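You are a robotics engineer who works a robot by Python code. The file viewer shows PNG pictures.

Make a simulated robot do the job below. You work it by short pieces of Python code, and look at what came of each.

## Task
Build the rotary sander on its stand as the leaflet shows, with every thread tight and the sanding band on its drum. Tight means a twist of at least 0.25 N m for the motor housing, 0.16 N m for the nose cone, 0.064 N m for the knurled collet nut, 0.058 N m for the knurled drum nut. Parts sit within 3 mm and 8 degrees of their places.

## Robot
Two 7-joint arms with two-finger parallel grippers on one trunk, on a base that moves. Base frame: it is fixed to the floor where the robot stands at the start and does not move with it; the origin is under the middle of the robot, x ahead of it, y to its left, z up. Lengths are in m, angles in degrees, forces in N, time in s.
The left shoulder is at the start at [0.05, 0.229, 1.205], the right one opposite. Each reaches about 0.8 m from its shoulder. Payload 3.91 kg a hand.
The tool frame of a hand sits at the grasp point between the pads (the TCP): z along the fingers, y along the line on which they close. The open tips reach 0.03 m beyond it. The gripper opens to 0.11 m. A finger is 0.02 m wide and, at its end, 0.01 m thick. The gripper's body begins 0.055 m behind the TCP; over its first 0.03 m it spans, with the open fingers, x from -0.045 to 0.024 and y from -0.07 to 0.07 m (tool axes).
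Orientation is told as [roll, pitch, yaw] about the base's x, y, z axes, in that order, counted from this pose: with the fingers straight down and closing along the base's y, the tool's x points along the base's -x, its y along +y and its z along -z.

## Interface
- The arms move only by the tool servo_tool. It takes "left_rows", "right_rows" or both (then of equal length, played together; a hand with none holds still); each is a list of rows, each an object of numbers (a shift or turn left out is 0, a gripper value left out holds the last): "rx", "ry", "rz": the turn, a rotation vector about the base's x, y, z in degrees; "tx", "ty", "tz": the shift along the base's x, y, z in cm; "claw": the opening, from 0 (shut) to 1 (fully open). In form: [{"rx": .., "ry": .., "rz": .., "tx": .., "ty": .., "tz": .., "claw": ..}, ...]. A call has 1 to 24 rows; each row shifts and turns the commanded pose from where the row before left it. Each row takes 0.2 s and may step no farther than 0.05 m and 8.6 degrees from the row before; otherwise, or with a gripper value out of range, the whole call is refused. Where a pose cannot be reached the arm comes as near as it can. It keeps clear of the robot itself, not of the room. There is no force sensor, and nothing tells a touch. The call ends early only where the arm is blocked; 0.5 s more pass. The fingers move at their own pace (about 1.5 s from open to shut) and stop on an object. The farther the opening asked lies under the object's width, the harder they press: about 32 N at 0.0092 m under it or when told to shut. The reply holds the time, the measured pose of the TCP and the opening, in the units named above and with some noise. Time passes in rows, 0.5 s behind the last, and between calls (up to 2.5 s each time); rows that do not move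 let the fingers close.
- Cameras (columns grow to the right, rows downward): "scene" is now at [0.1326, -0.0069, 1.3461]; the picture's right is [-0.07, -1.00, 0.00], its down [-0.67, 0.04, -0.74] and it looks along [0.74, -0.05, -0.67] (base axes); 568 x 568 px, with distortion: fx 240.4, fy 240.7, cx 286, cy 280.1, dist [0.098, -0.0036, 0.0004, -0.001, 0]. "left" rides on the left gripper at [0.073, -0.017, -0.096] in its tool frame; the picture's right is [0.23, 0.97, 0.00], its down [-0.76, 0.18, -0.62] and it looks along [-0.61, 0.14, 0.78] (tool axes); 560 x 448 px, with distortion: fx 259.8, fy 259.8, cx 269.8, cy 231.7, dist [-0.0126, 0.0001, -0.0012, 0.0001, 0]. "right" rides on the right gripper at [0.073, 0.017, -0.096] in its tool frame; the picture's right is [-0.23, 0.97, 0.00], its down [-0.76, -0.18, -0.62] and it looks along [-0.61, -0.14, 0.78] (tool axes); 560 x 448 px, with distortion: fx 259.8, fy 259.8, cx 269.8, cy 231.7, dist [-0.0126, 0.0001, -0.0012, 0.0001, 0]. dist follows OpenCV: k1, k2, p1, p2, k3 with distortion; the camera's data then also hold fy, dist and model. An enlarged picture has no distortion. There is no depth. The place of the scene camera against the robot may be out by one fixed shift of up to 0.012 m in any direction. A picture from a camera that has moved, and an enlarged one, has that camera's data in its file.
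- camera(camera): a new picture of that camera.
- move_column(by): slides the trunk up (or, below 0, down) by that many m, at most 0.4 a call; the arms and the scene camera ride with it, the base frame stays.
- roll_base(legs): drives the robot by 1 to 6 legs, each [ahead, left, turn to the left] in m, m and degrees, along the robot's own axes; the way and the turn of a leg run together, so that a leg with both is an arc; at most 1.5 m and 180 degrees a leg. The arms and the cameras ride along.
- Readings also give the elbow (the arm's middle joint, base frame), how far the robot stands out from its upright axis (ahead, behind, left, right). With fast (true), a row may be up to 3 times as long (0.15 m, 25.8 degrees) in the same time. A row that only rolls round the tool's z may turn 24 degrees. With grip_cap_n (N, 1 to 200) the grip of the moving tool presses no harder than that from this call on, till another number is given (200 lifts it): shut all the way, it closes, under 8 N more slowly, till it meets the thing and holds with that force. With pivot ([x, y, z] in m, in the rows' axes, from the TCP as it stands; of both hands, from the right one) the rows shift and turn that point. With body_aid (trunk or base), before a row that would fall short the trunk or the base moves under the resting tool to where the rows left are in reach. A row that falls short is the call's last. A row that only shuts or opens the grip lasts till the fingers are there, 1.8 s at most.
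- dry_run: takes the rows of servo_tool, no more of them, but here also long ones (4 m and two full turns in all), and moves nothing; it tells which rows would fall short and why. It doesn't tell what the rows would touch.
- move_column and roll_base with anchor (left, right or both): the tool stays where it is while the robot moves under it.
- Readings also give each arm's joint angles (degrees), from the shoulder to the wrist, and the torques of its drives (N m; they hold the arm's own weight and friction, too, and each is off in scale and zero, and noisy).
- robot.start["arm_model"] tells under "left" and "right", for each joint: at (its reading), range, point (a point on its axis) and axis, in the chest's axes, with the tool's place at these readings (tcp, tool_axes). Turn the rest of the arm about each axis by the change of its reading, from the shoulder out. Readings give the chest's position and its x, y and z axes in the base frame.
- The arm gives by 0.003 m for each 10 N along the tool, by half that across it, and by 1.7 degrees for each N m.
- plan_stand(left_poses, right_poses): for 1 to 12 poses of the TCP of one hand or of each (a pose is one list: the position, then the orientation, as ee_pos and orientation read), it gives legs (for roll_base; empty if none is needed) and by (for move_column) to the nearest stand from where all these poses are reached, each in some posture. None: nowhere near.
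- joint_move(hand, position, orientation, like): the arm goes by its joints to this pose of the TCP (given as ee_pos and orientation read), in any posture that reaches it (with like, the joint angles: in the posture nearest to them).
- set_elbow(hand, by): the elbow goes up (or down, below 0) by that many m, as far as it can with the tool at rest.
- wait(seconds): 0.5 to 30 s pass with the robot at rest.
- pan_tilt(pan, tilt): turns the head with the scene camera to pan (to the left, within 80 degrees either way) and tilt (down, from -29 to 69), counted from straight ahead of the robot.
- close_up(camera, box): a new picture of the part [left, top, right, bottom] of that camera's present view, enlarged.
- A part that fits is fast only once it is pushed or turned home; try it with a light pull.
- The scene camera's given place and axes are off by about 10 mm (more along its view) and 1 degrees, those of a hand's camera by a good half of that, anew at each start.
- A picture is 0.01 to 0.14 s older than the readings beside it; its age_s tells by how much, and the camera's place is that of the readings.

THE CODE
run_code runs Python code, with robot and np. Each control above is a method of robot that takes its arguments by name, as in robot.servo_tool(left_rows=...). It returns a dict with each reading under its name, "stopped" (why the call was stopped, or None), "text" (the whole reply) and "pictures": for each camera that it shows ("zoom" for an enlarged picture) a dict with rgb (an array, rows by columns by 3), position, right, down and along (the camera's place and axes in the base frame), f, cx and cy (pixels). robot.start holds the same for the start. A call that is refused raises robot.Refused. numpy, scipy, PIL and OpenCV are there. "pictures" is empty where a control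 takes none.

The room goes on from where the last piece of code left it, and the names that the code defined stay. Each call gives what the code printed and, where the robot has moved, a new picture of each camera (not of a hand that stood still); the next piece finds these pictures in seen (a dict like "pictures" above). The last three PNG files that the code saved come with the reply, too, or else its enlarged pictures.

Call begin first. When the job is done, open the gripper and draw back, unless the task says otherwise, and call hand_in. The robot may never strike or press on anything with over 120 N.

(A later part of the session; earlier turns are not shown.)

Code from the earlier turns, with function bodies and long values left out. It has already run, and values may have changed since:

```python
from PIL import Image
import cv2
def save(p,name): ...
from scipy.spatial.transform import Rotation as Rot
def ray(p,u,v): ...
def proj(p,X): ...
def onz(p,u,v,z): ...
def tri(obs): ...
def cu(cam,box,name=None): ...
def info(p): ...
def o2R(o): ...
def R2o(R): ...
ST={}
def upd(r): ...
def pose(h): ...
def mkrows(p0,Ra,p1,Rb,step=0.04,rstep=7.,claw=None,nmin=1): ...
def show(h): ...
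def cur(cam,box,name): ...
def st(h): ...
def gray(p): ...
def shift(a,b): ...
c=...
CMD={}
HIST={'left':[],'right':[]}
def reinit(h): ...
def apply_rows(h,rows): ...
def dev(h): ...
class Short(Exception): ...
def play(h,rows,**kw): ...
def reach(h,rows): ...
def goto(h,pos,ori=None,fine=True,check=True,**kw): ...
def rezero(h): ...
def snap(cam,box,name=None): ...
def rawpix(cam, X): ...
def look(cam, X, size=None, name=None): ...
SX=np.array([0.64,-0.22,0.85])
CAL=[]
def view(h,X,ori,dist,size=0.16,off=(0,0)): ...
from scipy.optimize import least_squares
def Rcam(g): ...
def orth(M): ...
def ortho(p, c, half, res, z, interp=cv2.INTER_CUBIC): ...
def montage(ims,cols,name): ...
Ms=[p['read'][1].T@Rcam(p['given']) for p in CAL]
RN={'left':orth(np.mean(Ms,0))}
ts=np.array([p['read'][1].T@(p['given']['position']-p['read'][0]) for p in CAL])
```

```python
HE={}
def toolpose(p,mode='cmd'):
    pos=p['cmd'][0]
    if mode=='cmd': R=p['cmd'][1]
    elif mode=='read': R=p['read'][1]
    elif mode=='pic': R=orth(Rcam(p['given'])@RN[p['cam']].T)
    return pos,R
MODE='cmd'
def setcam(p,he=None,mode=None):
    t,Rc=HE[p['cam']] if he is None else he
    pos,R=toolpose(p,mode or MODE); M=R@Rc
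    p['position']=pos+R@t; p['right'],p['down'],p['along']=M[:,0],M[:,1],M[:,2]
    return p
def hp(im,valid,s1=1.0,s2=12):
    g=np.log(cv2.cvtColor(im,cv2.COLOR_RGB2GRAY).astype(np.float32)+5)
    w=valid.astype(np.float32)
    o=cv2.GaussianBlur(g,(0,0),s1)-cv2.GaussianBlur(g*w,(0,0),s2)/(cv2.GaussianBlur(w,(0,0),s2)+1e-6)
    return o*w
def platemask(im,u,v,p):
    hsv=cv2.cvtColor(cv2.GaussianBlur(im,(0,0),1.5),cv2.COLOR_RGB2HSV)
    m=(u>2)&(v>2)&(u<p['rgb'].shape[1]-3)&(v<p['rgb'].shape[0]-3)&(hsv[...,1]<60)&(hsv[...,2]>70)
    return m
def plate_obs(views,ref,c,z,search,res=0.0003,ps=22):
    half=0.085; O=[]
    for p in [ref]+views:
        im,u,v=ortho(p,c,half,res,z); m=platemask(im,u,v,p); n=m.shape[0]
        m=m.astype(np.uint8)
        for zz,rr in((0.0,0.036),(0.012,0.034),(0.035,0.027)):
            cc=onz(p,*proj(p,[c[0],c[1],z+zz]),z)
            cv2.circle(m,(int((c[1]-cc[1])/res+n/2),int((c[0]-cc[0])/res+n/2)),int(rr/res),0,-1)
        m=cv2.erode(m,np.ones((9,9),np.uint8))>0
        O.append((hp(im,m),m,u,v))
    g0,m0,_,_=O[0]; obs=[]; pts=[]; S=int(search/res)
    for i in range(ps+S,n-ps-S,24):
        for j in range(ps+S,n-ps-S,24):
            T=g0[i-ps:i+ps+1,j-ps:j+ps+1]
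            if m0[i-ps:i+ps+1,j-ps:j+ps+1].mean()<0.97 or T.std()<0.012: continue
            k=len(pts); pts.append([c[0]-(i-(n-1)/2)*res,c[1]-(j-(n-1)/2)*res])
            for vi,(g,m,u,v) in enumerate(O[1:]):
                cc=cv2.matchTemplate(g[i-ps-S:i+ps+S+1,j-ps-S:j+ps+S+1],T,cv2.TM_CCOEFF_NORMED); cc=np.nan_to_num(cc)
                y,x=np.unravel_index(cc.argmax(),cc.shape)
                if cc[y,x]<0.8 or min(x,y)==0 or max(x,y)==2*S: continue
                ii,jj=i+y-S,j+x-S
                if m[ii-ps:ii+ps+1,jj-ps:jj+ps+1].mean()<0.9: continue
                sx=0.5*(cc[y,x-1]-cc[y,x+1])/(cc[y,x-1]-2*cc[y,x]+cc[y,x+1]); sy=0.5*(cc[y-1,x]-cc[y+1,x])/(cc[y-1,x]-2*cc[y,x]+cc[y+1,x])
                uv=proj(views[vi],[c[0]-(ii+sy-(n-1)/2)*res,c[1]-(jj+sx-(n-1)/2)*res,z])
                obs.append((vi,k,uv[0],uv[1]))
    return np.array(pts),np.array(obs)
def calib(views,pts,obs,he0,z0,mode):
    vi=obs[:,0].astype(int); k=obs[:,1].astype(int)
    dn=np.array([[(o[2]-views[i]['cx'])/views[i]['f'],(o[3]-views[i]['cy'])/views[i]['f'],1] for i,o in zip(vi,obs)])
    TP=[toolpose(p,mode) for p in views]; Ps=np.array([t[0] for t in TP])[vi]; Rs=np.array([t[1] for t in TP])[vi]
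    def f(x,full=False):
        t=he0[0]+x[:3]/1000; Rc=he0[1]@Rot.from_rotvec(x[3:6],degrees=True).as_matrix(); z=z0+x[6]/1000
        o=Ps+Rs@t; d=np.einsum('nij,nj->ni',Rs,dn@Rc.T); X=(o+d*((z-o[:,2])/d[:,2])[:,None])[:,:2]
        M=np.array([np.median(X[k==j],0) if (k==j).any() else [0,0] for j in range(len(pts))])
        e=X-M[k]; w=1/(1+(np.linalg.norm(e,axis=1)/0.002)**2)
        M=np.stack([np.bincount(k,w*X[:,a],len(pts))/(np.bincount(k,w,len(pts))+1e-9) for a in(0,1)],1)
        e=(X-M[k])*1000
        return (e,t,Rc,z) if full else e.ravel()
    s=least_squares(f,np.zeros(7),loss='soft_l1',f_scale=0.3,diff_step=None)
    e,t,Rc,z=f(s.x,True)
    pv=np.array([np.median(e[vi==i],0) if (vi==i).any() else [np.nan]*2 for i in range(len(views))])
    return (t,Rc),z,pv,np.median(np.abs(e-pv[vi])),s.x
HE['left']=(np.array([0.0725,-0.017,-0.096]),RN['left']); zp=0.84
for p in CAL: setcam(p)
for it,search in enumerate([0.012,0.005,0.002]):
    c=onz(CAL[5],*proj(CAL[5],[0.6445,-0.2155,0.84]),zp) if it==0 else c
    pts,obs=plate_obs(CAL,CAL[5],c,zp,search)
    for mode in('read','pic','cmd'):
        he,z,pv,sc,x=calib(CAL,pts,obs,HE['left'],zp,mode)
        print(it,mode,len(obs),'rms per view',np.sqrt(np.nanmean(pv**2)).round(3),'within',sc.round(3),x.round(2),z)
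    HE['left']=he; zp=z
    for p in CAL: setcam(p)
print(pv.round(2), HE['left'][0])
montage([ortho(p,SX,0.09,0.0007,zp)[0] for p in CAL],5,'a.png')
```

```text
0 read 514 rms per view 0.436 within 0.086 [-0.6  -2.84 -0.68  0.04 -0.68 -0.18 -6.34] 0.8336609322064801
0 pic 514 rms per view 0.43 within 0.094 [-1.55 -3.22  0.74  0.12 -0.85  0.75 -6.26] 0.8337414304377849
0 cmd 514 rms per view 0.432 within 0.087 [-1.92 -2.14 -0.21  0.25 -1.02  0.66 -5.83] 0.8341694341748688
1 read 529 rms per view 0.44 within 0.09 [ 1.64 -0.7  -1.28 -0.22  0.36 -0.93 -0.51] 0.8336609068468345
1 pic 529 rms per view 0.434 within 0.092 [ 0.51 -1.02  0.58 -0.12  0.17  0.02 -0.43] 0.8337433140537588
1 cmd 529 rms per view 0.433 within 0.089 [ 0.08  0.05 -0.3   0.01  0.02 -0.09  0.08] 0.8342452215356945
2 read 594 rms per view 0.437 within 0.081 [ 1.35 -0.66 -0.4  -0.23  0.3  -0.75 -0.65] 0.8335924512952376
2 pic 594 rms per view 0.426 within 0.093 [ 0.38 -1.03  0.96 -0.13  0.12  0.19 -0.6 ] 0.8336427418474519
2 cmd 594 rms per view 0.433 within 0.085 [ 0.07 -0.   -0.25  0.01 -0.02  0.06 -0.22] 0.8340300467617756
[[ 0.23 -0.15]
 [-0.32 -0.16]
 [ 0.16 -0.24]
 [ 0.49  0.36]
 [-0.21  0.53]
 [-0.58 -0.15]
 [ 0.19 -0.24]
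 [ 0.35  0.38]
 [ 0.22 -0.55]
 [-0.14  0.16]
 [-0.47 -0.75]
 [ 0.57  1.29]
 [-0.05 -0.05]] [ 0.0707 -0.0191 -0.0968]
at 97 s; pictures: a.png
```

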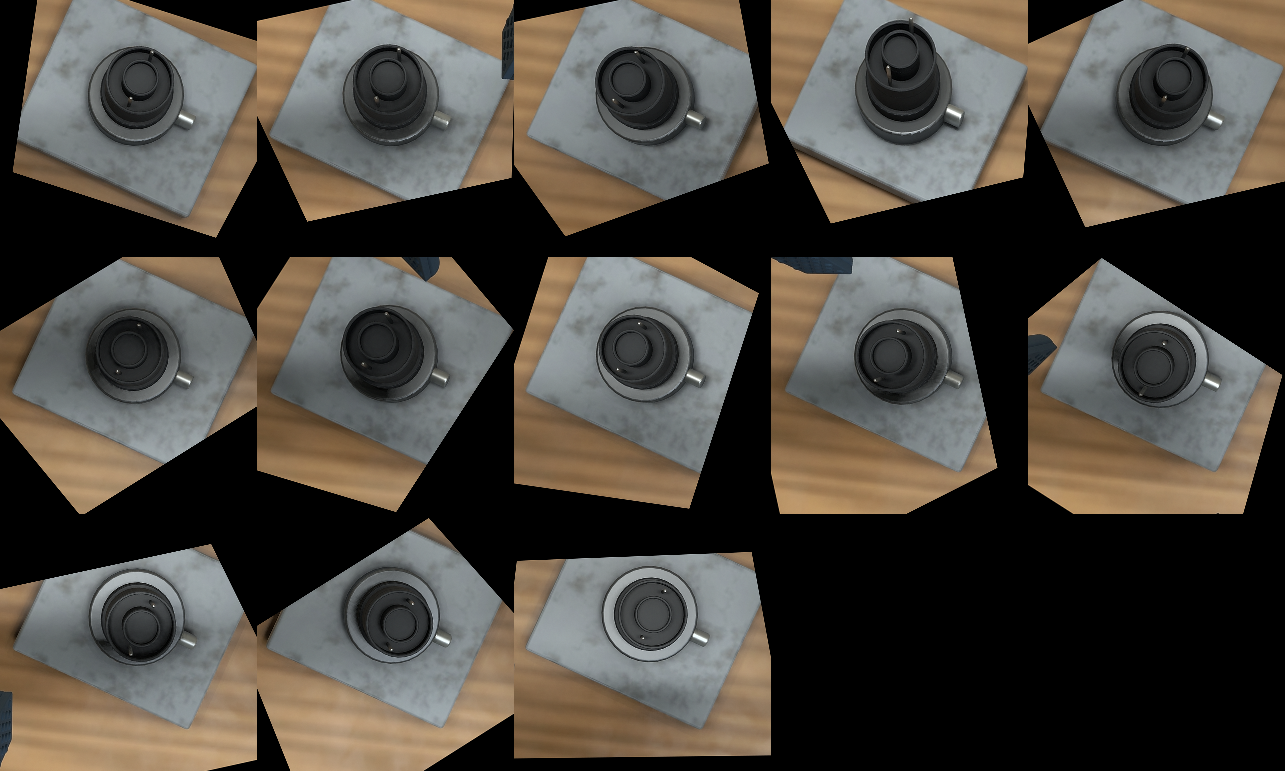

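```python
def perview(views,pts,obs,he,z,mode):
    vi=obs[:,0].astype(int); k=obs[:,1].astype(int)
    Q=[setcam(dict(p),he,mode) for p in views]
    X=np.array([onz(Q[i],o[2],o[3],z)[:2] for i,o in zip(vi,obs)])
    out=[]
    for i in range(len(views)):
        a=X[vi==i]-c[:2]; b=pts[k[vi==i]]-c[:2]
        f=lambda x:((a@np.array([[1+x[3]/1000,x[2]/57.3],[-x[2]/57.3,1+x[3]/1000]])+x[:2]/1000)-b).ravel()*1000
        out.append(least_squares(f,np.zeros(4),loss='soft_l1',f_scale=0.15).x)
    return np.array(out)
res={m:perview(CAL,pts,obs,HE['left'],zp,m) for m in('cmd','read','pic')}
for i,p in enumerate(CAL):
    print(i,res['cmd'][i].round(2),res['read'][i].round(2),res['pic'][i].round(2),Rot.from_matrix(toolpose(p,'read')[1]@p['cmd'][1].T).as_rotvec(degrees=True).round(2),Rot.from_matrix(toolpose(p,'pic')[1]@p['cmd'][1].T).as_rotvec(degrees=True).round(2),(p['chest'][0]))
for m in res: print(m,res[m].std(0))
```

```text
0 [-0.73 -0.19 -0.02 -5.93] [-0.52  0.25  0.15 -5.73] [-0.35  0.34  0.29 -5.52] [-0.09  0.05 -0.2 ] [-0.09  0.09 -0.35] [0.2373, -0.0596, 1.2066]
1 [-0.31  0.01  0.12 -1.11] [-0.07  0.03  0.11 -0.63] [-0.2   0.11  0.07 -0.85] [0.  0.1 0. ] [-0.04  0.04  0.04] [0.2373, -0.0596, 1.2066]
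2 [-0.79  0.08  0.08 -1.35] [-0.88  0.1   0.18 -1.35] [-1.15  0.06  0.11 -2.05] [ 0.  -0.  -0.1] [-0.   -0.11 -0.04] [0.2373, -0.0596, 1.2066]
3 [-1.27 -0.77  0.24 -6.15] [-1.26 -1.08  0.26 -6.44] [-1.29 -1.17  0.27 -6.59] [ 0.09 -0.    0.03] [ 0.12 -0.01  0.04] [0.2373, -0.0596, 1.2066]
4 [-0.44 -0.65 -0.    0.38] [-1.36 -0.43  0.16 -1.62] [-0.91 -0.57  0.19 -0.65] [-0.1 -0.4 -0.1] [-0.04 -0.23 -0.15] [0.2373, -0.0595, 1.2066]
5 [-0.02 -0.    0.06 -1.48] [-0.72 -0.3   0.27 -1.92] [-0.53 -0.24  0.11 -1.81] [ 0.07 -0.19 -0.2 ] [ 0.06 -0.14 -0.04] [0.2398, -0.061, 1.2068]
6 [-0.77  0.24 -0.09  2.02] [-0.62  0.13  0.12  2.2 ] [-0.69  0.22  0.22  2.14] [ 0.07  0.07 -0.2 ] [ 0.02  0.03 -0.3 ] [0.2399, -0.0609, 1.2068]
7 [-0.94 -0.59  0.2  -3.35] [-1.3   0.55  0.27 -2.25] [-1.29  0.06  0.25 -2.86] [-0.27 -0.07 -0.1 ] [-0.16 -0.08 -0.07] [0.2398, -0.0609, 1.2068]
8 [-0.89  0.42  0.13 -0.24] [-1.1   0.62  0.22 -0.38] [-0.88  0.37  0.24 -0.28] [-0.1 -0.1 -0.1] [ 0.03  0.01 -0.12] [0.2399, -0.0608, 1.2068]
9 [-0.46 -0.35 -0.   -2.24] [-0.57 -0.43  0.18 -2.37] [-0.35 -0.03  0.23 -2.17] [ 0.07 -0.07 -0.2 ] [-0.15  0.06 -0.2 ] [0.2398, -0.0609, 1.2068]
10 [-0.09  0.67  0.03  1.18] [-0.1   0.92  0.15  0.94] [-0.04  0.83  0.08  0.99] [-0.1  0.  -0.1] [-0.07  0.02 -0.04] [0.2398, -0.0609, 1.2068]
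11 [-1.15 -1.38  0.02  0.28] [-1.65  0.14  0.09 -0.51] [-1.68 -0.75  0.23  0.21] [-0.38 -0.14  0.  ] [-0.18 -0.14 -0.16] [0.2398, -0.0609, 1.2068]
12 [-0.54 -0.12  0.07 -2.28] [-0.15  0.68  0.24 -2.55] [-0.21  0.38  0.15 -2.37] [-0.27  0.15 -0.18] [-0.17  0.13 -0.09] [0.2398, -0.0609, 1.2068]
cmd [0.3643 0.5278 0.0869 2.3817]
read [0.498  0.527  0.0582 2.2669]
pic [0.4906 0.5144 0.0728 2.3236]
at 97 s; pictures: none, as the robot has not moved
```

```python
def toolpose(p,mode='mix'):
    pos=p['cmd'][0]
    if mode=='cmd': return pos,p['cmd'][1]
    if mode=='read': return pos,p['read'][1]
    Rp=orth(Rcam(p['given'])@RN[p['cam']].T)
    if mode=='pic': return pos,Rp
    return pos,orth(p['cmd'][1]+p['read'][1]+Rp)
MODE='mix'
rezero('left')
he,z,pv,sc,x=calib(CAL,pts,obs,HE['left'],zp,'mix'); print(x.round(2),z,np.sqrt(np.mean(pv**2)),sc); HE['left']=he; zp=z
for p in CAL: setcam(p)
goto('left',[0.64,-0.18,1.07],[0,0,170],fine=False)
goto('left',[0.775,0.10,1.07],[0,0,180]); show('left')
def tiles(cam,l,t,r,b,w):
    out=[]
    for y in np.arange(t,b-1,w*0.8):
        for x in np.arange(l,r-1,w):
            x=min(x,560-w); out.append(snap(cam,[x,y,x+w,y+w*0.8]))
    return out
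T1=tiles('left',60,0,480,224,140)
def orthoN(ps,c,half,res,z):
    M=None
    for p in ps:
        im,u,v=ortho(p,c,half,res,z); m=(u>0)&(v>0)&(u<p['rgb'].shape[1]-1)&(v<p['rgb'].shape[0]-1)
        if M is None: M=np.zeros_like(im)
        M[m]=im[m]
    return M
def grid(M,c,half,res,step=0.02):
    M=M.copy(); n=M.shape[0]
    for x in np.arange(np.ceil((c[0]-half)/step)*step,c[0]+half,step):
        i=int(round((c[0]-x)/res+(n-1)/2)); cv2.line(M,(0,i),(12,i),(255,0,0),1); cv2.putText(M,'%d'%round(x*1000),(14,i+4),0,0.4,(255,0,0),1)
    for y in np.arange(np.ceil((c[1]-half)/step)*step,c[1]+half,step):
        j=int(round((c[1]-y)/res+(n-1)/2)); cv2.line(M,(j,0),(j,n),(255,0,0),1) if False else cv2.line(M,(j,150),(j,162),(255,0,0),1); cv2.putText(M,'%d'%round(y*1000),(j-12,146),0,0.4,(255,0,0),1)
    return M
TC=np.array([0.74,0.10])
save(grid(orthoN(T1,TC,0.22,0.0004,0.825),TC,0.22,0.0004)[130:950],'a.png')
```

```text
left mean dev [ 0.08  0.01  0.32 -0.08 -0.06 -0.12] sd [0.7  0.81 0.59 0.14 0.14 0.08] 14
[ 0.54 -0.48  0.48 -0.12  0.12 -0.18 -0.35] 0.8336812577282638 0.3949498872315096 0.07645641598966191
left [0.7756, 0.0995, 1.0697] [-0.1, 0.0, 180.0] w 0.1099 q [95.9, 44.1, -89.1, 89.0, -85.9, 95.2, 53.0] t 101.0
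at 101 s; pictures: scene, left, a.png
```

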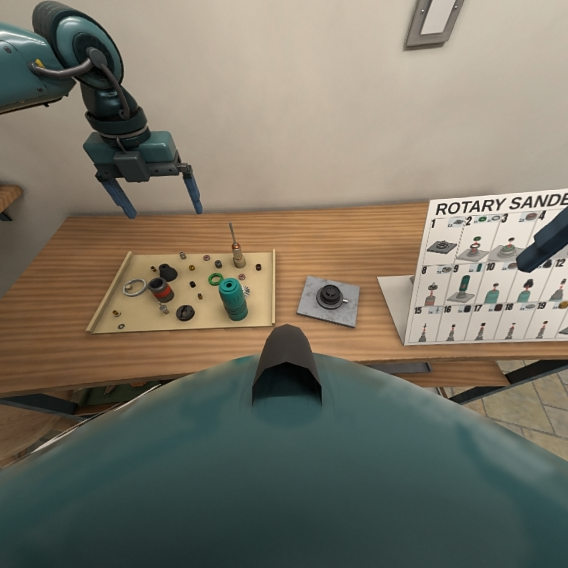

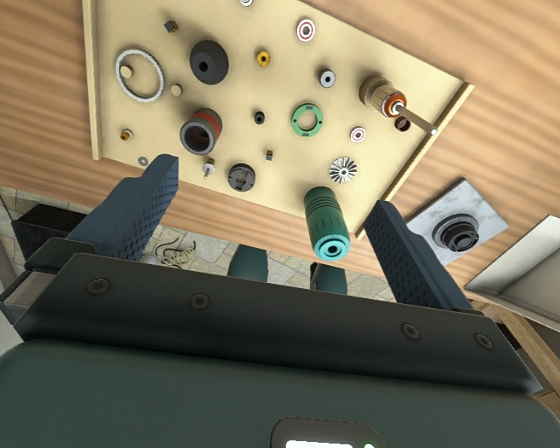

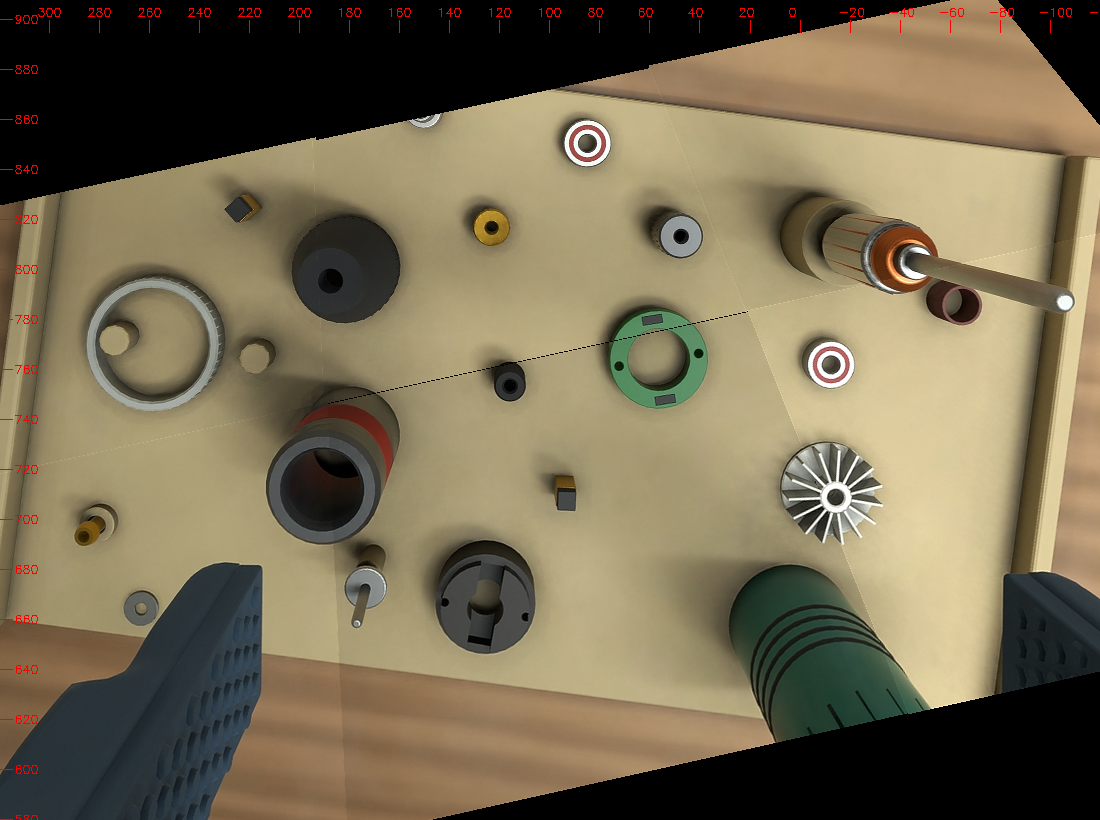

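```python
goto('left',[0.70,0.11,1.07],[0,0,90],fine=False)
goto('left',[0.66,0.11,1.04],[0,-15,0]); show('left')
T2=tiles('left',60,0,480,224,140)
goto('left',[0.60,0.16,0.93],[0,-45,0]); show('left')
```

```text
left [0.6604, 0.1111, 1.0394] [0.0, -15.3, 0.1] w 0.1099 q [95.3, 61.6, -90.5, 129.7, -100.2, 87.9, -103.8] t 107.2
Traceback (most recent call last):
  File "code30", line 5, in <module>
    goto('left',[0.60,0.16,0.93],[0,-45,0]); show('left')
    ~~~~^^^^^^^^^^^^^^^^^^^^^^^^^^^^^^^^^^^
  File "code23", line 33, in goto
    if not ok: raise Short('dry: '+t)
               ^^^^^^^^^^^^^^^^^^^^^^
Short: dry: left hand would fall short: row 3, 4, 5 (row 3: joint 4 at its end (1 is at the shoulder); short by 0.019 m and 4.0 degrees; the last pose is in reach with the trunk moved by 0.05 m; with body_aid the robot looks for a place from which the rows are in reach)
at 107 s; pictures: scene, left, 240_zoom.png, 241_zoom.png, 242_zoom.png
```

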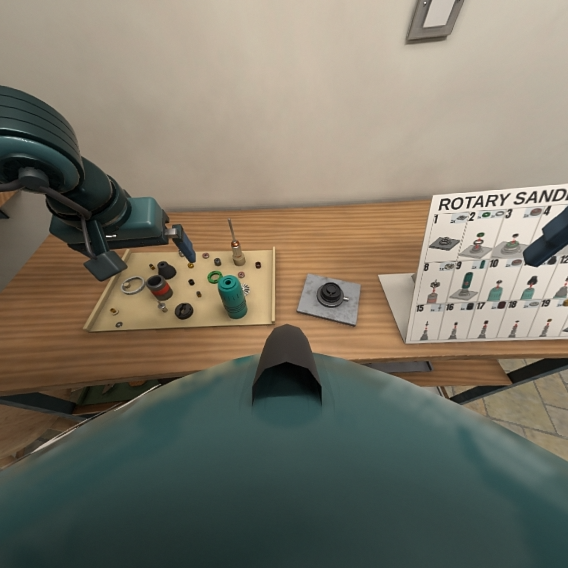

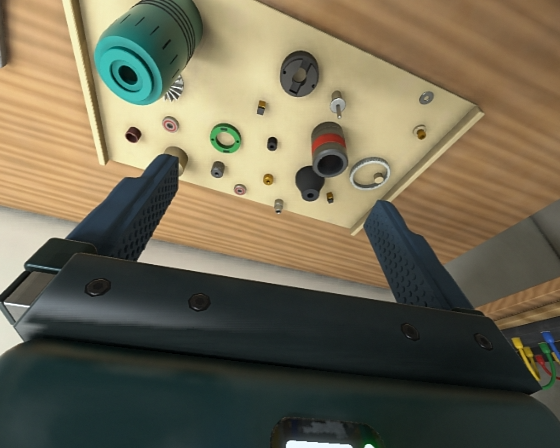

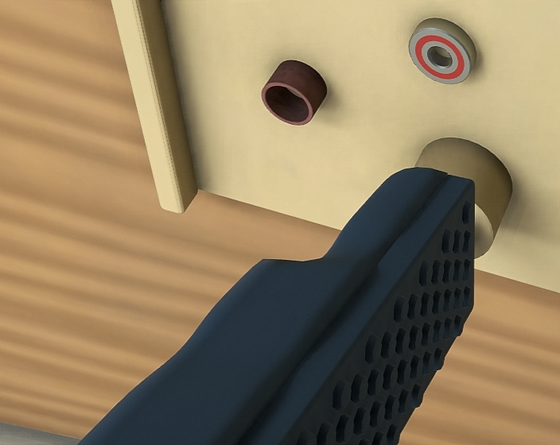

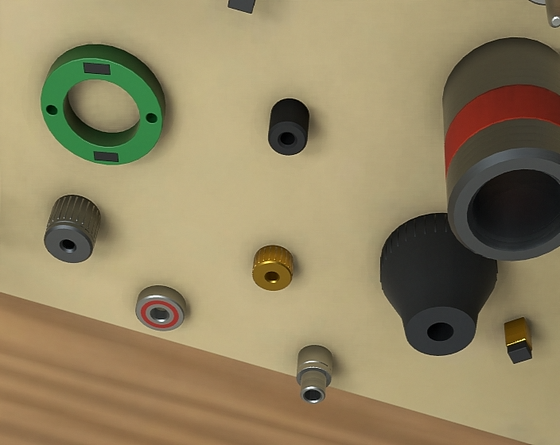

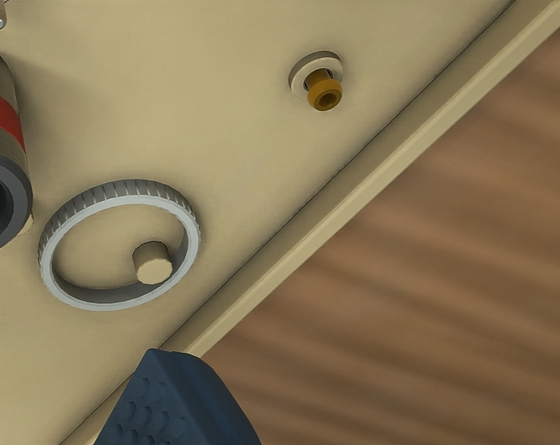

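```python
def grip(h,w,cap=None):
    kw={} if cap is None else dict(grip_cap_n=cap)
    play(h,[dict(claw=float(np.clip(w/0.11,0,1)))],**kw); return ST[h+'_gripper_width']
goto('left',[0.72,0.10,1.04],[0,0,0])
FG=[]
for w in (0.06,0.03,0.008):
    print(grip('left',w)); upd(robot.wait(seconds=0.5)); print(ST['left_gripper_width'])
    p=snap('left',[205,140,345,252]); p['w']=ST['left_gripper_width']; FG.append(p)
def drawtool(p,w):
    pos,R=toolpose(p); im=p['rgb'].copy()
    for s in(-1,1):
        P=[proj(p,pos+R@np.array(v)) for v in([0.01,s*w/2,-0.02],[0.01,s*w/2,0.03],[-0.01,s*w/2,0.03],[-0.01,s*w/2,-0.02])]
        cv2.polylines(im,[np.int32(np.array(P)*16)],False,(255,0,0),1,cv2.LINE_AA,4)
    return im
for p,n in zip(FG,'abc'): save(drawtool(p,p['w']),n+'.png')
```

```text
0.0597
0.0597
0.0301
0.0301
0.0078
0.0078
at 113 s; pictures: scene, left, a.png, b.png, c.png
```

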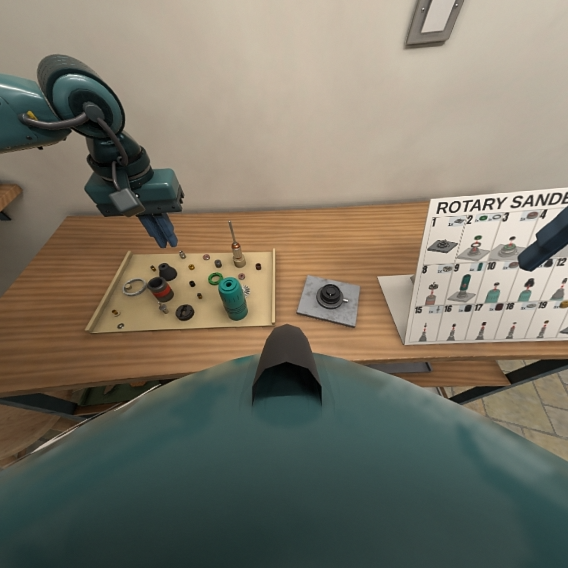

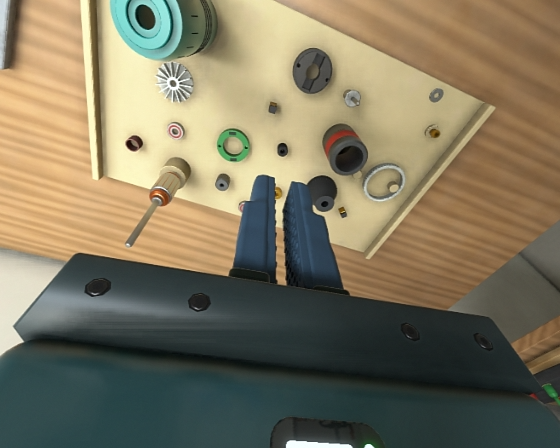

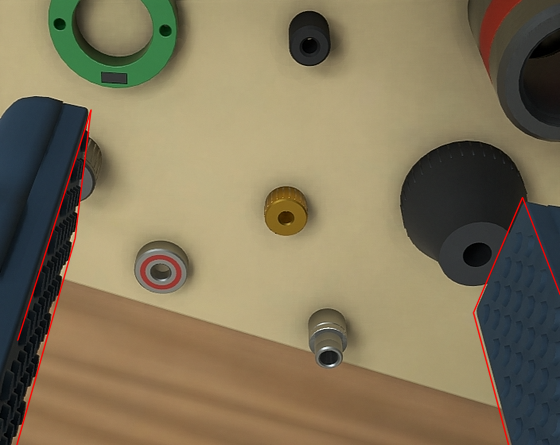

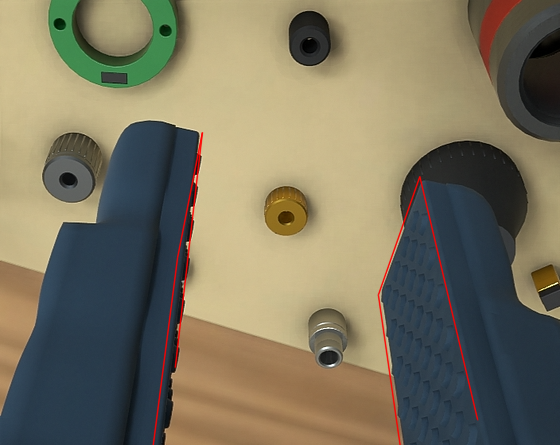

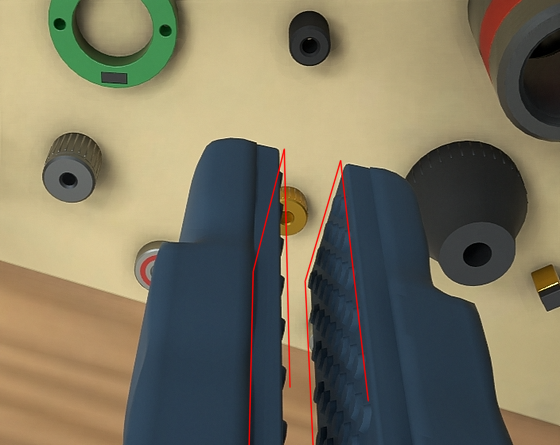

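```python
from scipy.ndimage import map_coordinates, gaussian_filter1d
def projN(p,X):
    d=(np.asarray(X)-p['position'])@Rcam(p); return np.stack([p['cx']+p['f']*d[...,0]/d[...,2],p['cy']+p['f']*d[...,1]/d[...,2]],-1)
def backz(p,uv,z):
    d=np.c_[(uv[:,0]-p['cx'])/p['f'],(uv[:,1]-p['cy'])/p['f'],np.ones(len(uv))]@Rcam(p).T
    return p['position']+d*((z-p['position'][2])/d[:,2])[:,None]
def edges(p,c,r,s,pol=0,arc=None,n=90,thr=3.):
    # pol>0: brighter outside; arc=(a0,a1) in degrees, 0 = the side nearest to the camera
    az=np.arctan2(p['position'][1]-c[1],p['position'][0]-c[0])
    arcs=[(0,360)] if arc is None else (arc if isinstance(arc,list) else [arc])
    a=az+np.radians(np.concatenate([np.arange(a0,a1,360/n) for a0,a1 in arcs]))
    dist=np.linalg.norm(p['position']-np.array(c)); px=dist/p['f']; rr=np.arange(max(r-s,0),r+s+1e-9,px/3)
    X=np.stack([c[0]+np.cos(a)[:,None]*rr,c[1]+np.sin(a)[:,None]*rr,np.full((len(a),len(rr)),c[2])],-1)
    uv=projN(p,X); H,W=p['rgb'].shape[:2]
    ok=((uv[...,0]>1)&(uv[...,0]<W-2)&(uv[...,1]>1)&(uv[...,1]<H-2)).all(1)
    if '_b' not in p: p['_b']=cv2.GaussianBlur(np.sqrt(p['rgb'].astype(np.float32))*16,(0,0),0.6)
    I=np.stack([map_coordinates(p['_b'][...,k],[uv[...,1],uv[...,0]],order=1) for k in range(3)],-1)
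    G=gaussian_filter1d(I,1.5,axis=1,order=1,mode='nearest')*3
    g=np.linalg.norm(G,axis=-1)/1.73 if pol==0 else G.mean(-1)*pol
    k=g[:,1:-1].argmax(1)+1; i=np.arange(len(a)); den=g[i,k-1]-2*g[i,k]+g[i,k+1]
    ok&=(g[i,k]>thr)&(k>1)&(k<len(rr)-2)&(den<0)
    re=rr[k]+np.clip(0.5*(g[i,k-1]-g[i,k+1])/np.where(den<0,den,-1),-1,1)*px/3
    return projN(p,np.c_[c[0]+np.cos(a)*re,c[1]+np.sin(a)*re,np.full(len(a),c[2])])[ok]
def fitc(ps,c,r,s=(0.0015,0.0007,0.0004),free='xyzr',pol=0,arc=None,quiet=False,thr=3.):
    if isinstance(ps,dict): ps=[ps]
    v=np.r_[c,r]*1000.; idx=['xyzr'.index(k) for k in free]
    for ss in s:
        E=[edges(p,v[:3]/1000,v[3]/1000,ss,pol,arc,thr=thr) for p in ps]
        def f(x):
            w=v.copy(); w[idx]=x
            return np.concatenate([np.linalg.norm(backz(p,e,w[2]/1000)[:,:2]*1000-w[:2],axis=1)-w[3] for p,e in zip(ps,E) if len(e)])
        so=least_squares(f,v[idx],loss='cauchy',f_scale=max(0.06,ss*1000/6)); v[idx]=so.x
    e=f(v[idx])
    if not quiet: print('circle',v.round(2),'n',len(e),'inl',int((abs(e)<0.15).sum()),'mad',np.median(abs(e)).round(3))
    return v/1000
def draw(p,circles=(),pts=(),c=None,size=None,out=520,up=False):
    # circles: (x,y,z,r); crop about c, size in m
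    im=p['rgb']; H,W=im.shape[:2]
    if c is None: k=1; o=np.zeros(2); im=im.copy()
    else:
        u=proj(p,c); w=size*p['f']/((np.array(c)-p['position'])@p['along']); k=out/w; o=u-w/2
        im=cv2.warpAffine(im,np.array([[k,0,-o[0]*k],[0,k,-o[1]*k]]),(out,out),flags=cv2.INTER_CUBIC)
    cols=[(255,0,0),(0,255,255),(255,0,255),(0,255,0),(255,255,0),(0,90,255)]
    for n,q in enumerate(circles):
        a=np.linspace(0,2*np.pi,48,endpoint=False)
        for uv in (projN(p,np.c_[q[0]+q[3]*np.cos(a),q[1]+q[3]*np.sin(a),np.full(48,q[2])])-o)*k:
            cv2.circle(im,tuple(int(x) for x in np.round(uv*16)),12,cols[n%6],-1,cv2.LINE_AA,4)
    for n,q in enumerate(pts):
        uv=(proj(p,q)-o)*k; cv2.drawMarker(im,tuple(int(x) for x in np.round(uv)),cols[n%6],cv2.MARKER_CROSS,9,1)
    return np.ascontiguousarray(im[::-1,::-1]) if up else im
grip('left',0.07)
print(tri([(CAL[0],311,313),(CAL[1],271,306),(CAL[10],334,178)]))
print(tri([(CAL[0],318,268),(CAL[1],304,271),(CAL[10],298,229)]))
print(tri([(CAL[0],303,369),(CAL[1],238,351),(CAL[10],372,133)]))
goto('left',[0.66,-0.15,1.04],[0,0,0],fine=False)
goto('left',[0.640,-0.222,0.915],[0,0,0]); S1=look('left',[0.64,-0.222,0.865],name='a.png')
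goto('left',[0.640,-0.222,0.915],[0,0,90]); S2=look('left',[0.64,-0.222,0.865])
goto('left',[0.640,-0.222,0.915],[0,0,180]); S3=look('left',[0.64,-0.222,0.865],name='b.png')
```

```text
(array([ 0.6596, -0.2245,  0.8674]), [0.25, 0.44, 0.63])
(array([ 0.6455, -0.2181,  0.8717]), [0.18, 0.33, 0.3])
(array([ 0.6736, -0.2311,  0.8717]), [0.25, 0.29, 0.08])
at 124 s; pictures: scene, left, a.png, b.png
```

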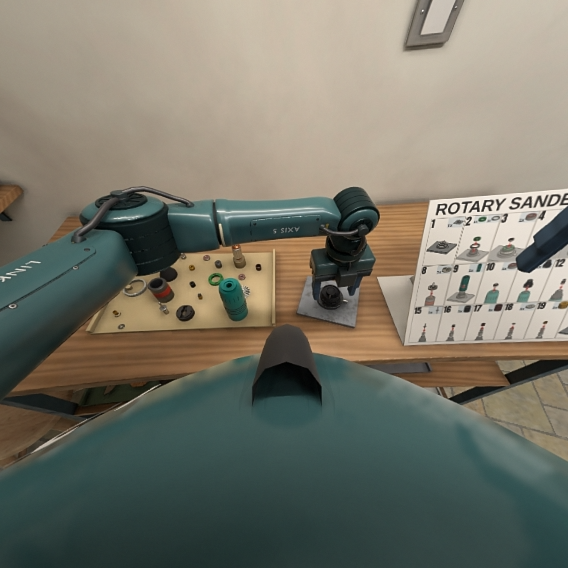

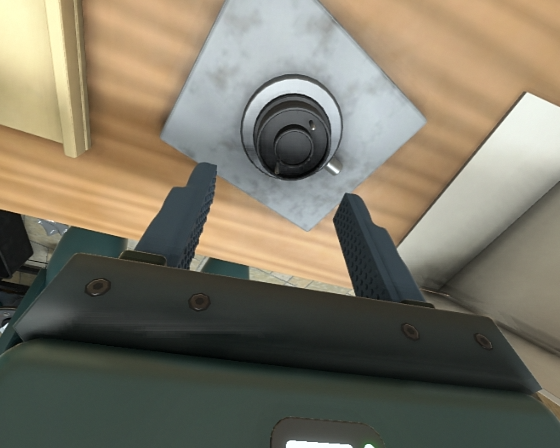

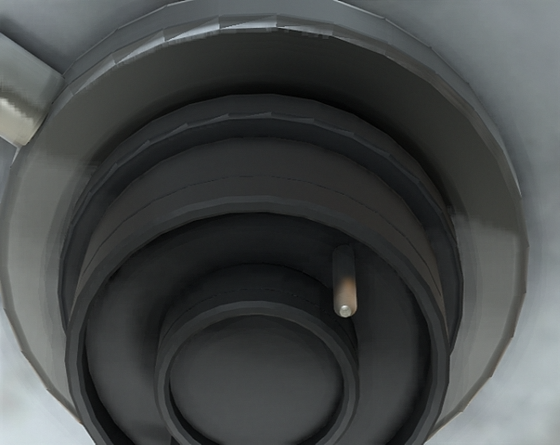

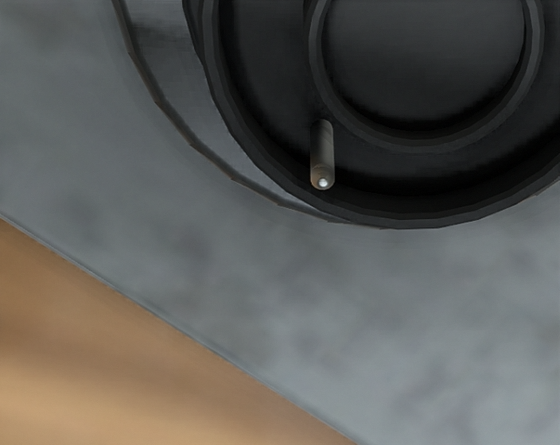

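```python
AX=np.array([0.6596,-0.2246])
def ax(z): return np.r_[AX,z]
SV=[]
for yaw in(180,90,0):
    goto('left',ax(0.925),[0,0,yaw]); SV.append(look('left',ax(0.865),size=0.07))
c1=fitc(SV,ax(0.8674),0.0095,s=(0.0008,0.0005,0.0003),thr=1,arc=(-60,60))
c2=fitc(SV,ax(0.864),0.0197,s=(0.0008,0.0005,0.0003),thr=1,arc=(-60,60))
def bright(p,g=0.6):
    q=dict(p); q['rgb']=(255*(p['rgb']/255.)**g).astype(np.uint8); return q
montage([draw(bright(p),[c1,c2],c=ax(0.865),size=0.06,out=500,up=True) for p in SV],3,'a.png')
```

```text
circle [ 659.69 -224.98  865.05    9.05] n 66 inl 48 mad 0.073
circle [ 659.9  -224.98  863.42   19.67] n 59 inl 46 mad 0.077
at 132 s; pictures: scene, left, a.png
```

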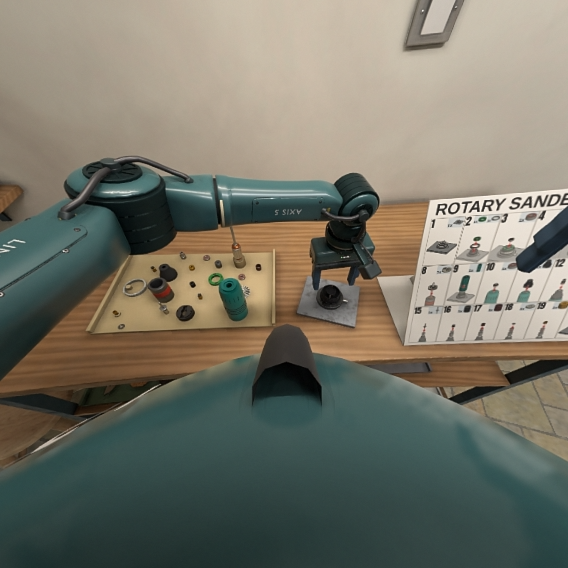

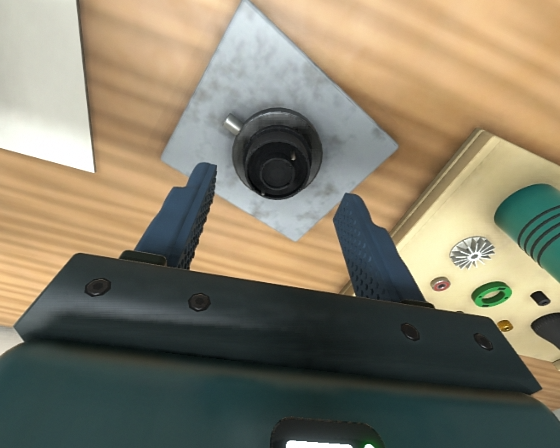

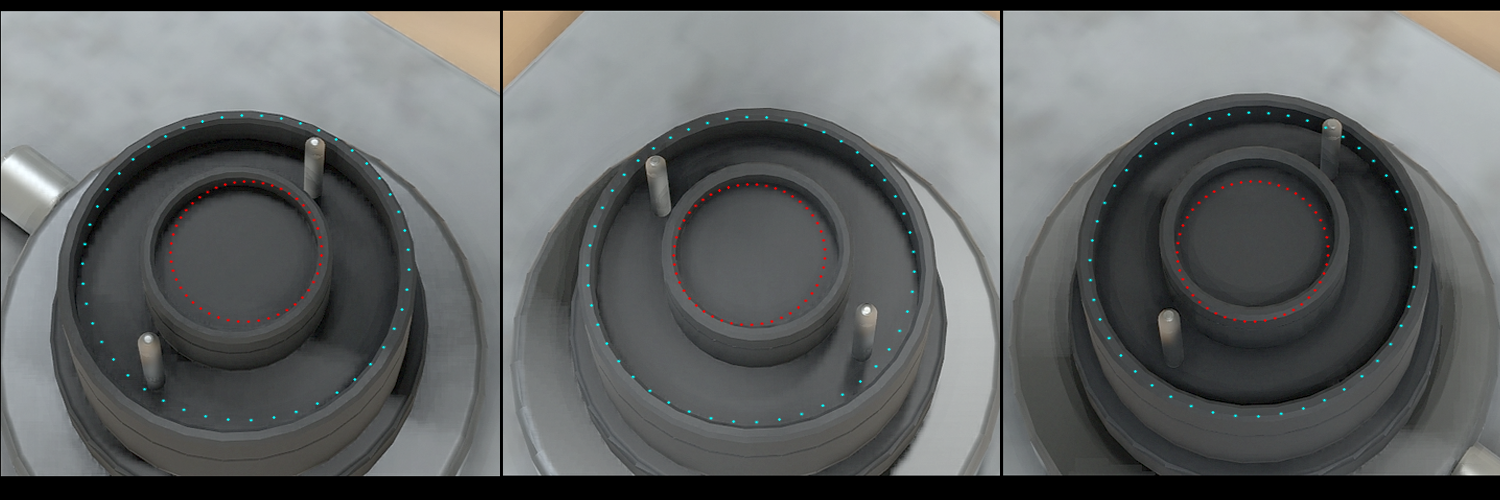

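```python
PIN=[np.array([0.6455,-0.2181,0.8717]),np.array([0.6736,-0.2311,0.8717])]
montage([draw(bright(p),[np.r_[ax(0.8674),0.0105],np.r_[ax(0.8655),0.0215]],PIN,c=ax(0.865),size=0.06,out=500,up=True) for p in SV],3,'a.png')
for p in SV: print(p['cmd'][0],(p['read'][0]-p['cmd'][0])*1000,R2o(p['read'][1]),R2o(toolpose(p,'pic')[1]),p['chest'][0],p['q'])
def platefix(p,search=0.003):
    pts_,obs_=plate_obs([p],CAL[5],c,zp,search)
    if len(obs_)<3: return None
    X=np.array([onz(p,o[2],o[3],zp)[:2] for o in obs_]); e=(X-pts_[obs_[:,1].astype(int)])*1000
    return np.median(e,0).round(2),len(e)
for p in CAL: print(platefix(p),end=' ')
print()
for yaw in(0,90,180,90,0):
    goto('left',ax(0.925),[0,0,yaw]); p=look('left',ax(0.84),size=0.15); print(yaw,platefix(p),dev('left').round(2))
```

```text
[ 0.6596 -0.2246  0.925 ] [ 0.1  1.8 -0.5] [  0.1  -0.1 179.9] [  0.0998  -0.0263 179.8767] [0.2385, -0.0598, 1.208] [76.7, -4.8, -90.1, 71.0, -102.7, 86.6, 84.1]
[ 0.6596 -0.2246  0.925 ] [ 0.4  1.5 -0.5] [-0.2 -0.3 89.9] [-0.2426 -0.1588 89.8917] [0.2384, -0.0598, 1.208] [80.0, -5.2, -94.5, 70.8, -98.5, 83.6, -5.3]
[ 0.6596 -0.2246  0.925 ] [-1.4  1.9  1.2] [-0.2 -0.2  0. ] [-0.2768 -0.3095  0.0058] [0.2384, -0.0598, 1.208] [82.1, -5.1, -97.3, 71.3, -95.6, 81.0, -94.7]
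(array([ 0.17, -0.51]), 52) (array([-0.31, -0.31]), 46) (array([ 0.54, -0.24]), 47) (array([0.85, 0.51]), 37) (array([0.37, 0.16]), 46) (array([-0.,  0.]), 59) (array([ 0.3, -0.5]), 46) (array([ 0.76, -0.13]), 43) (array([ 0.67, -0.7 ]), 33) (array([0.34, 0.13]), 35) (array([-0.14, -0.64]), 31) (array([1.05, 0.61]), 36) (array([ 0.07, -0.39]), 39) 
0 (array([ 1.  , -0.72]), 34) [-1.5  1.9  1.1 -0.2 -0.2  0.1]
90 (array([ 1.09, -1.43]), 25) [-1.5  2.   1.4  0.2  0.   0.1]
180 (array([ 1.09, -1.2 ]), 36) [-0.9  2.1  1.4 -0.   0.2  0.1]
90 (array([ 0.79, -1.59]), 27) [-1.1  2.   1.6  0.1 -0.2  0.1]
0 (array([ 0.84, -1.35]), 34) [-1.5  2.3  1.4 -0.1 -0.5  0.1]
at 146 s; pictures: scene, a.png
```

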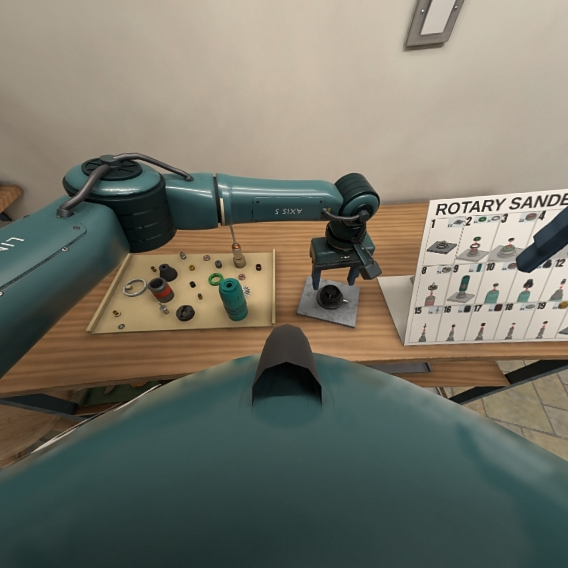

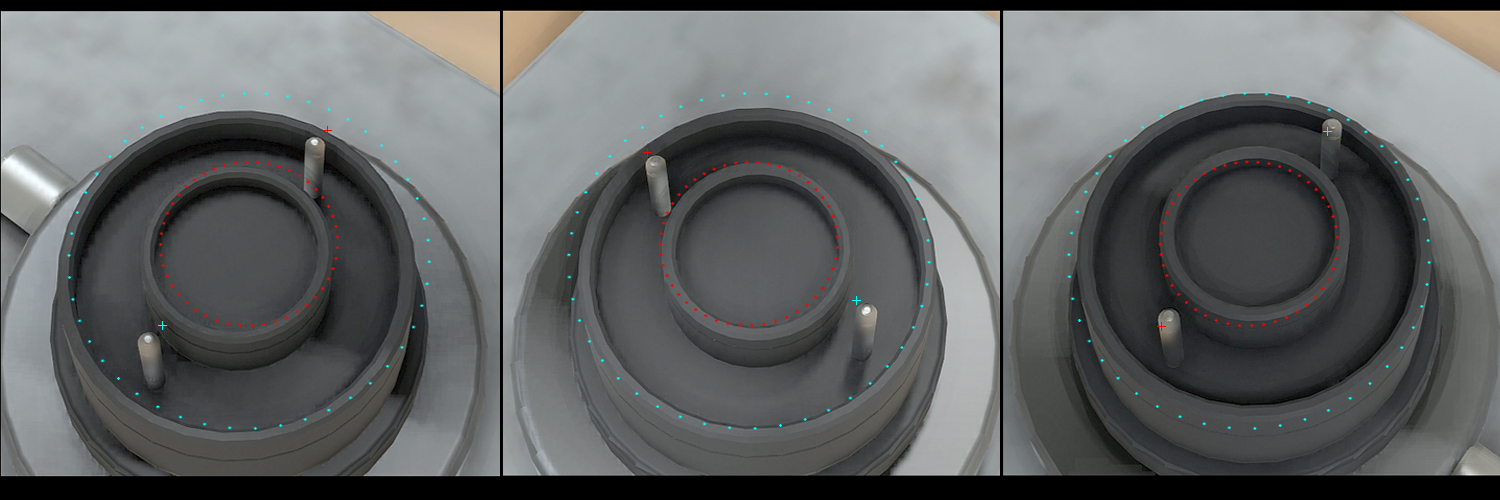

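```python
goto('left',[0.66,-0.15,1.04],[0,0,0],fine=False)
goto('left',[0.72,0.18,1.04],[0,0,0])
CR=[]
goto('right',[0.55,-0.25,1.12],[0,0,0],fine=False)
SX=ax(0.845)
for ori,dist in [([0,0,0],0.30),([0,0,30],0.23),([0,-20,0],0.25),([0,-35,0],0.27),([-15,0,-30],0.23),([0,0,-90],0.22),([0,10,-60],0.3),([0,0,-135],0.21),([0,0,-180],0.28),([0,-12,-170],0.22)]:
    try: CR.append(view('right',SX,ori,dist,size=0.17))
    except Short as e: print(ori,e)
print(ST['right_elbow'])
Ms=[p['read'][1].T@Rcam(p['given']) for p in CR]; RN['right']=orth(np.mean(Ms,0))
HE['right']=(np.array([0.0725,0.017,-0.096]),RN['right'])
for p in CR: setcam(p)
for it,search in enumerate([0.012,0.005,0.002]):
    pts_,obs_=plate_obs(CR,CAL[5],c,zp,search)
    he,z,pv,sc,x=calib(CR,pts_,obs_,HE['right'],zp,'mix')
    print(it,len(obs_),'rms per view',np.sqrt(np.nanmean(pv**2)).round(3),'within',sc.round(3),x.round(2),z)
    HE['right']=he
    for p in CR: setcam(p)
print(HE['right'][0],[platefix(p) for p in CR])
save(CR[3],'a.png')
```

```text
[ 0.631 -0.219  1.03 ] [0, 0, 0] [ 0.93 -0.52 -0.97 -0.1  -0.2   0.1 ] [91.6, 34.7, -89.0, 110.1, -88.4, 91.3, -112.7] 1.2046
[ 0.655 -0.227  0.965] [0, 0, 30] [ 1.59 -1.59  0.01 -0.05  0.09  0.1 ] [85.2, 33.5, -93.2, 103.8, -95.3, 85.3, -147.5] 1.2046
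[ 0.601 -0.223  0.971] [0, -20, 0] [ 1.04 -0.76 -0.09  0.19 -0.    0.07] [83.7, 41.7, -95.0, 130.1, -119.4, 83.0, -97.1] 1.2036
[0, -35, 0] dry: right hand would fall short: row 3 (row 3: joint 4 at its end (1 is at the shoulder); short by 0.007 m and 2.0 degrees; the last pose is in reach with the trunk moved by 0.05 m; with body_aid the robot looks for a place from which the rows are in reach)
[ 0.671 -0.195  0.961] [-15, 0, -30] [-0.87  0.19 -0.84  0.07 -0.27  0.1 ] [83.7, 17.9, -92.2, 88.8, -95.4, 100.6, -87.0] 1.2036
[ 0.659 -0.223  0.955] [0, 0, -90] [ 0.09 -0.71  0.49 -0.3  -0.1  -0.1 ] [78.5, 32.3, -86.1, 102.6, -100.2, 90.1, -27.9] 1.2036
[ 0.667 -0.226  1.033] [0, 10, -60] [-0.43  0.17 -0.27 -0.07 -0.27 -0.03] [83.3, 34.3, -78.1, 98.7, -85.6, 94.3, -63.5] 1.2036
[ 0.657 -0.225  0.946] [0, 0, -135] [ 0.54 -2.61  0.37 -0.28  0.14 -0.2 ] [77.0, 32.7, -86.1, 102.3, -101.2, 89.5, 16.4] 1.2031
[ 0.681 -0.229  1.012] [0, 0, -180] [ 0.93 -2.28 -0.01  0.1   0.2  -0.1 ] [81.7, 30.8, -79.6, 97.7, -96.0, 97.0, 58.0] 1.2031
[ 0.683 -0.22   0.953] [0, -12, -170] [-0.08 -1.99 -1.23 -0.02  0.1   0.1 ] [77.4, 23.8, -83.8, 84.6, -93.4, 98.9, 42.7] 1.2031
[0.5244, -0.4407, 1.1424]
0 417 rms per view 0.319 within 0.094 [ 1.69  2.23 -0.34 -0.15  0.32 -0.61 -1.32] 0.8323599425463402
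1 430 rms per view 0.322 within 0.095 [ 0.14  0.05 -0.35 -0.    0.01 -0.03 -1.34] 0.832342676430328
2 323 rms per view 0.309 within 0.081 [ 1.4   0.48 -2.93 -0.08  0.04 -0.2  -1.35] 0.8323331736011244
[ 0.0757  0.0197 -0.0996] [(array([-0.52,  0.37]), 54), (array([0.22, 0.57]), 48), (array([-1.05,  0.54]), 39), (array([0.22, 0.24]), 42), (array([1.6 , 0.91]), 38), (array([0.65, 0.29]), 49), (array([1.25, 1.16]), 40), (array([0.66, 0.29]), 51), (array([1.18, 0.87]), 47)]
at 169 s; pictures: scene, right, left, a.png
```

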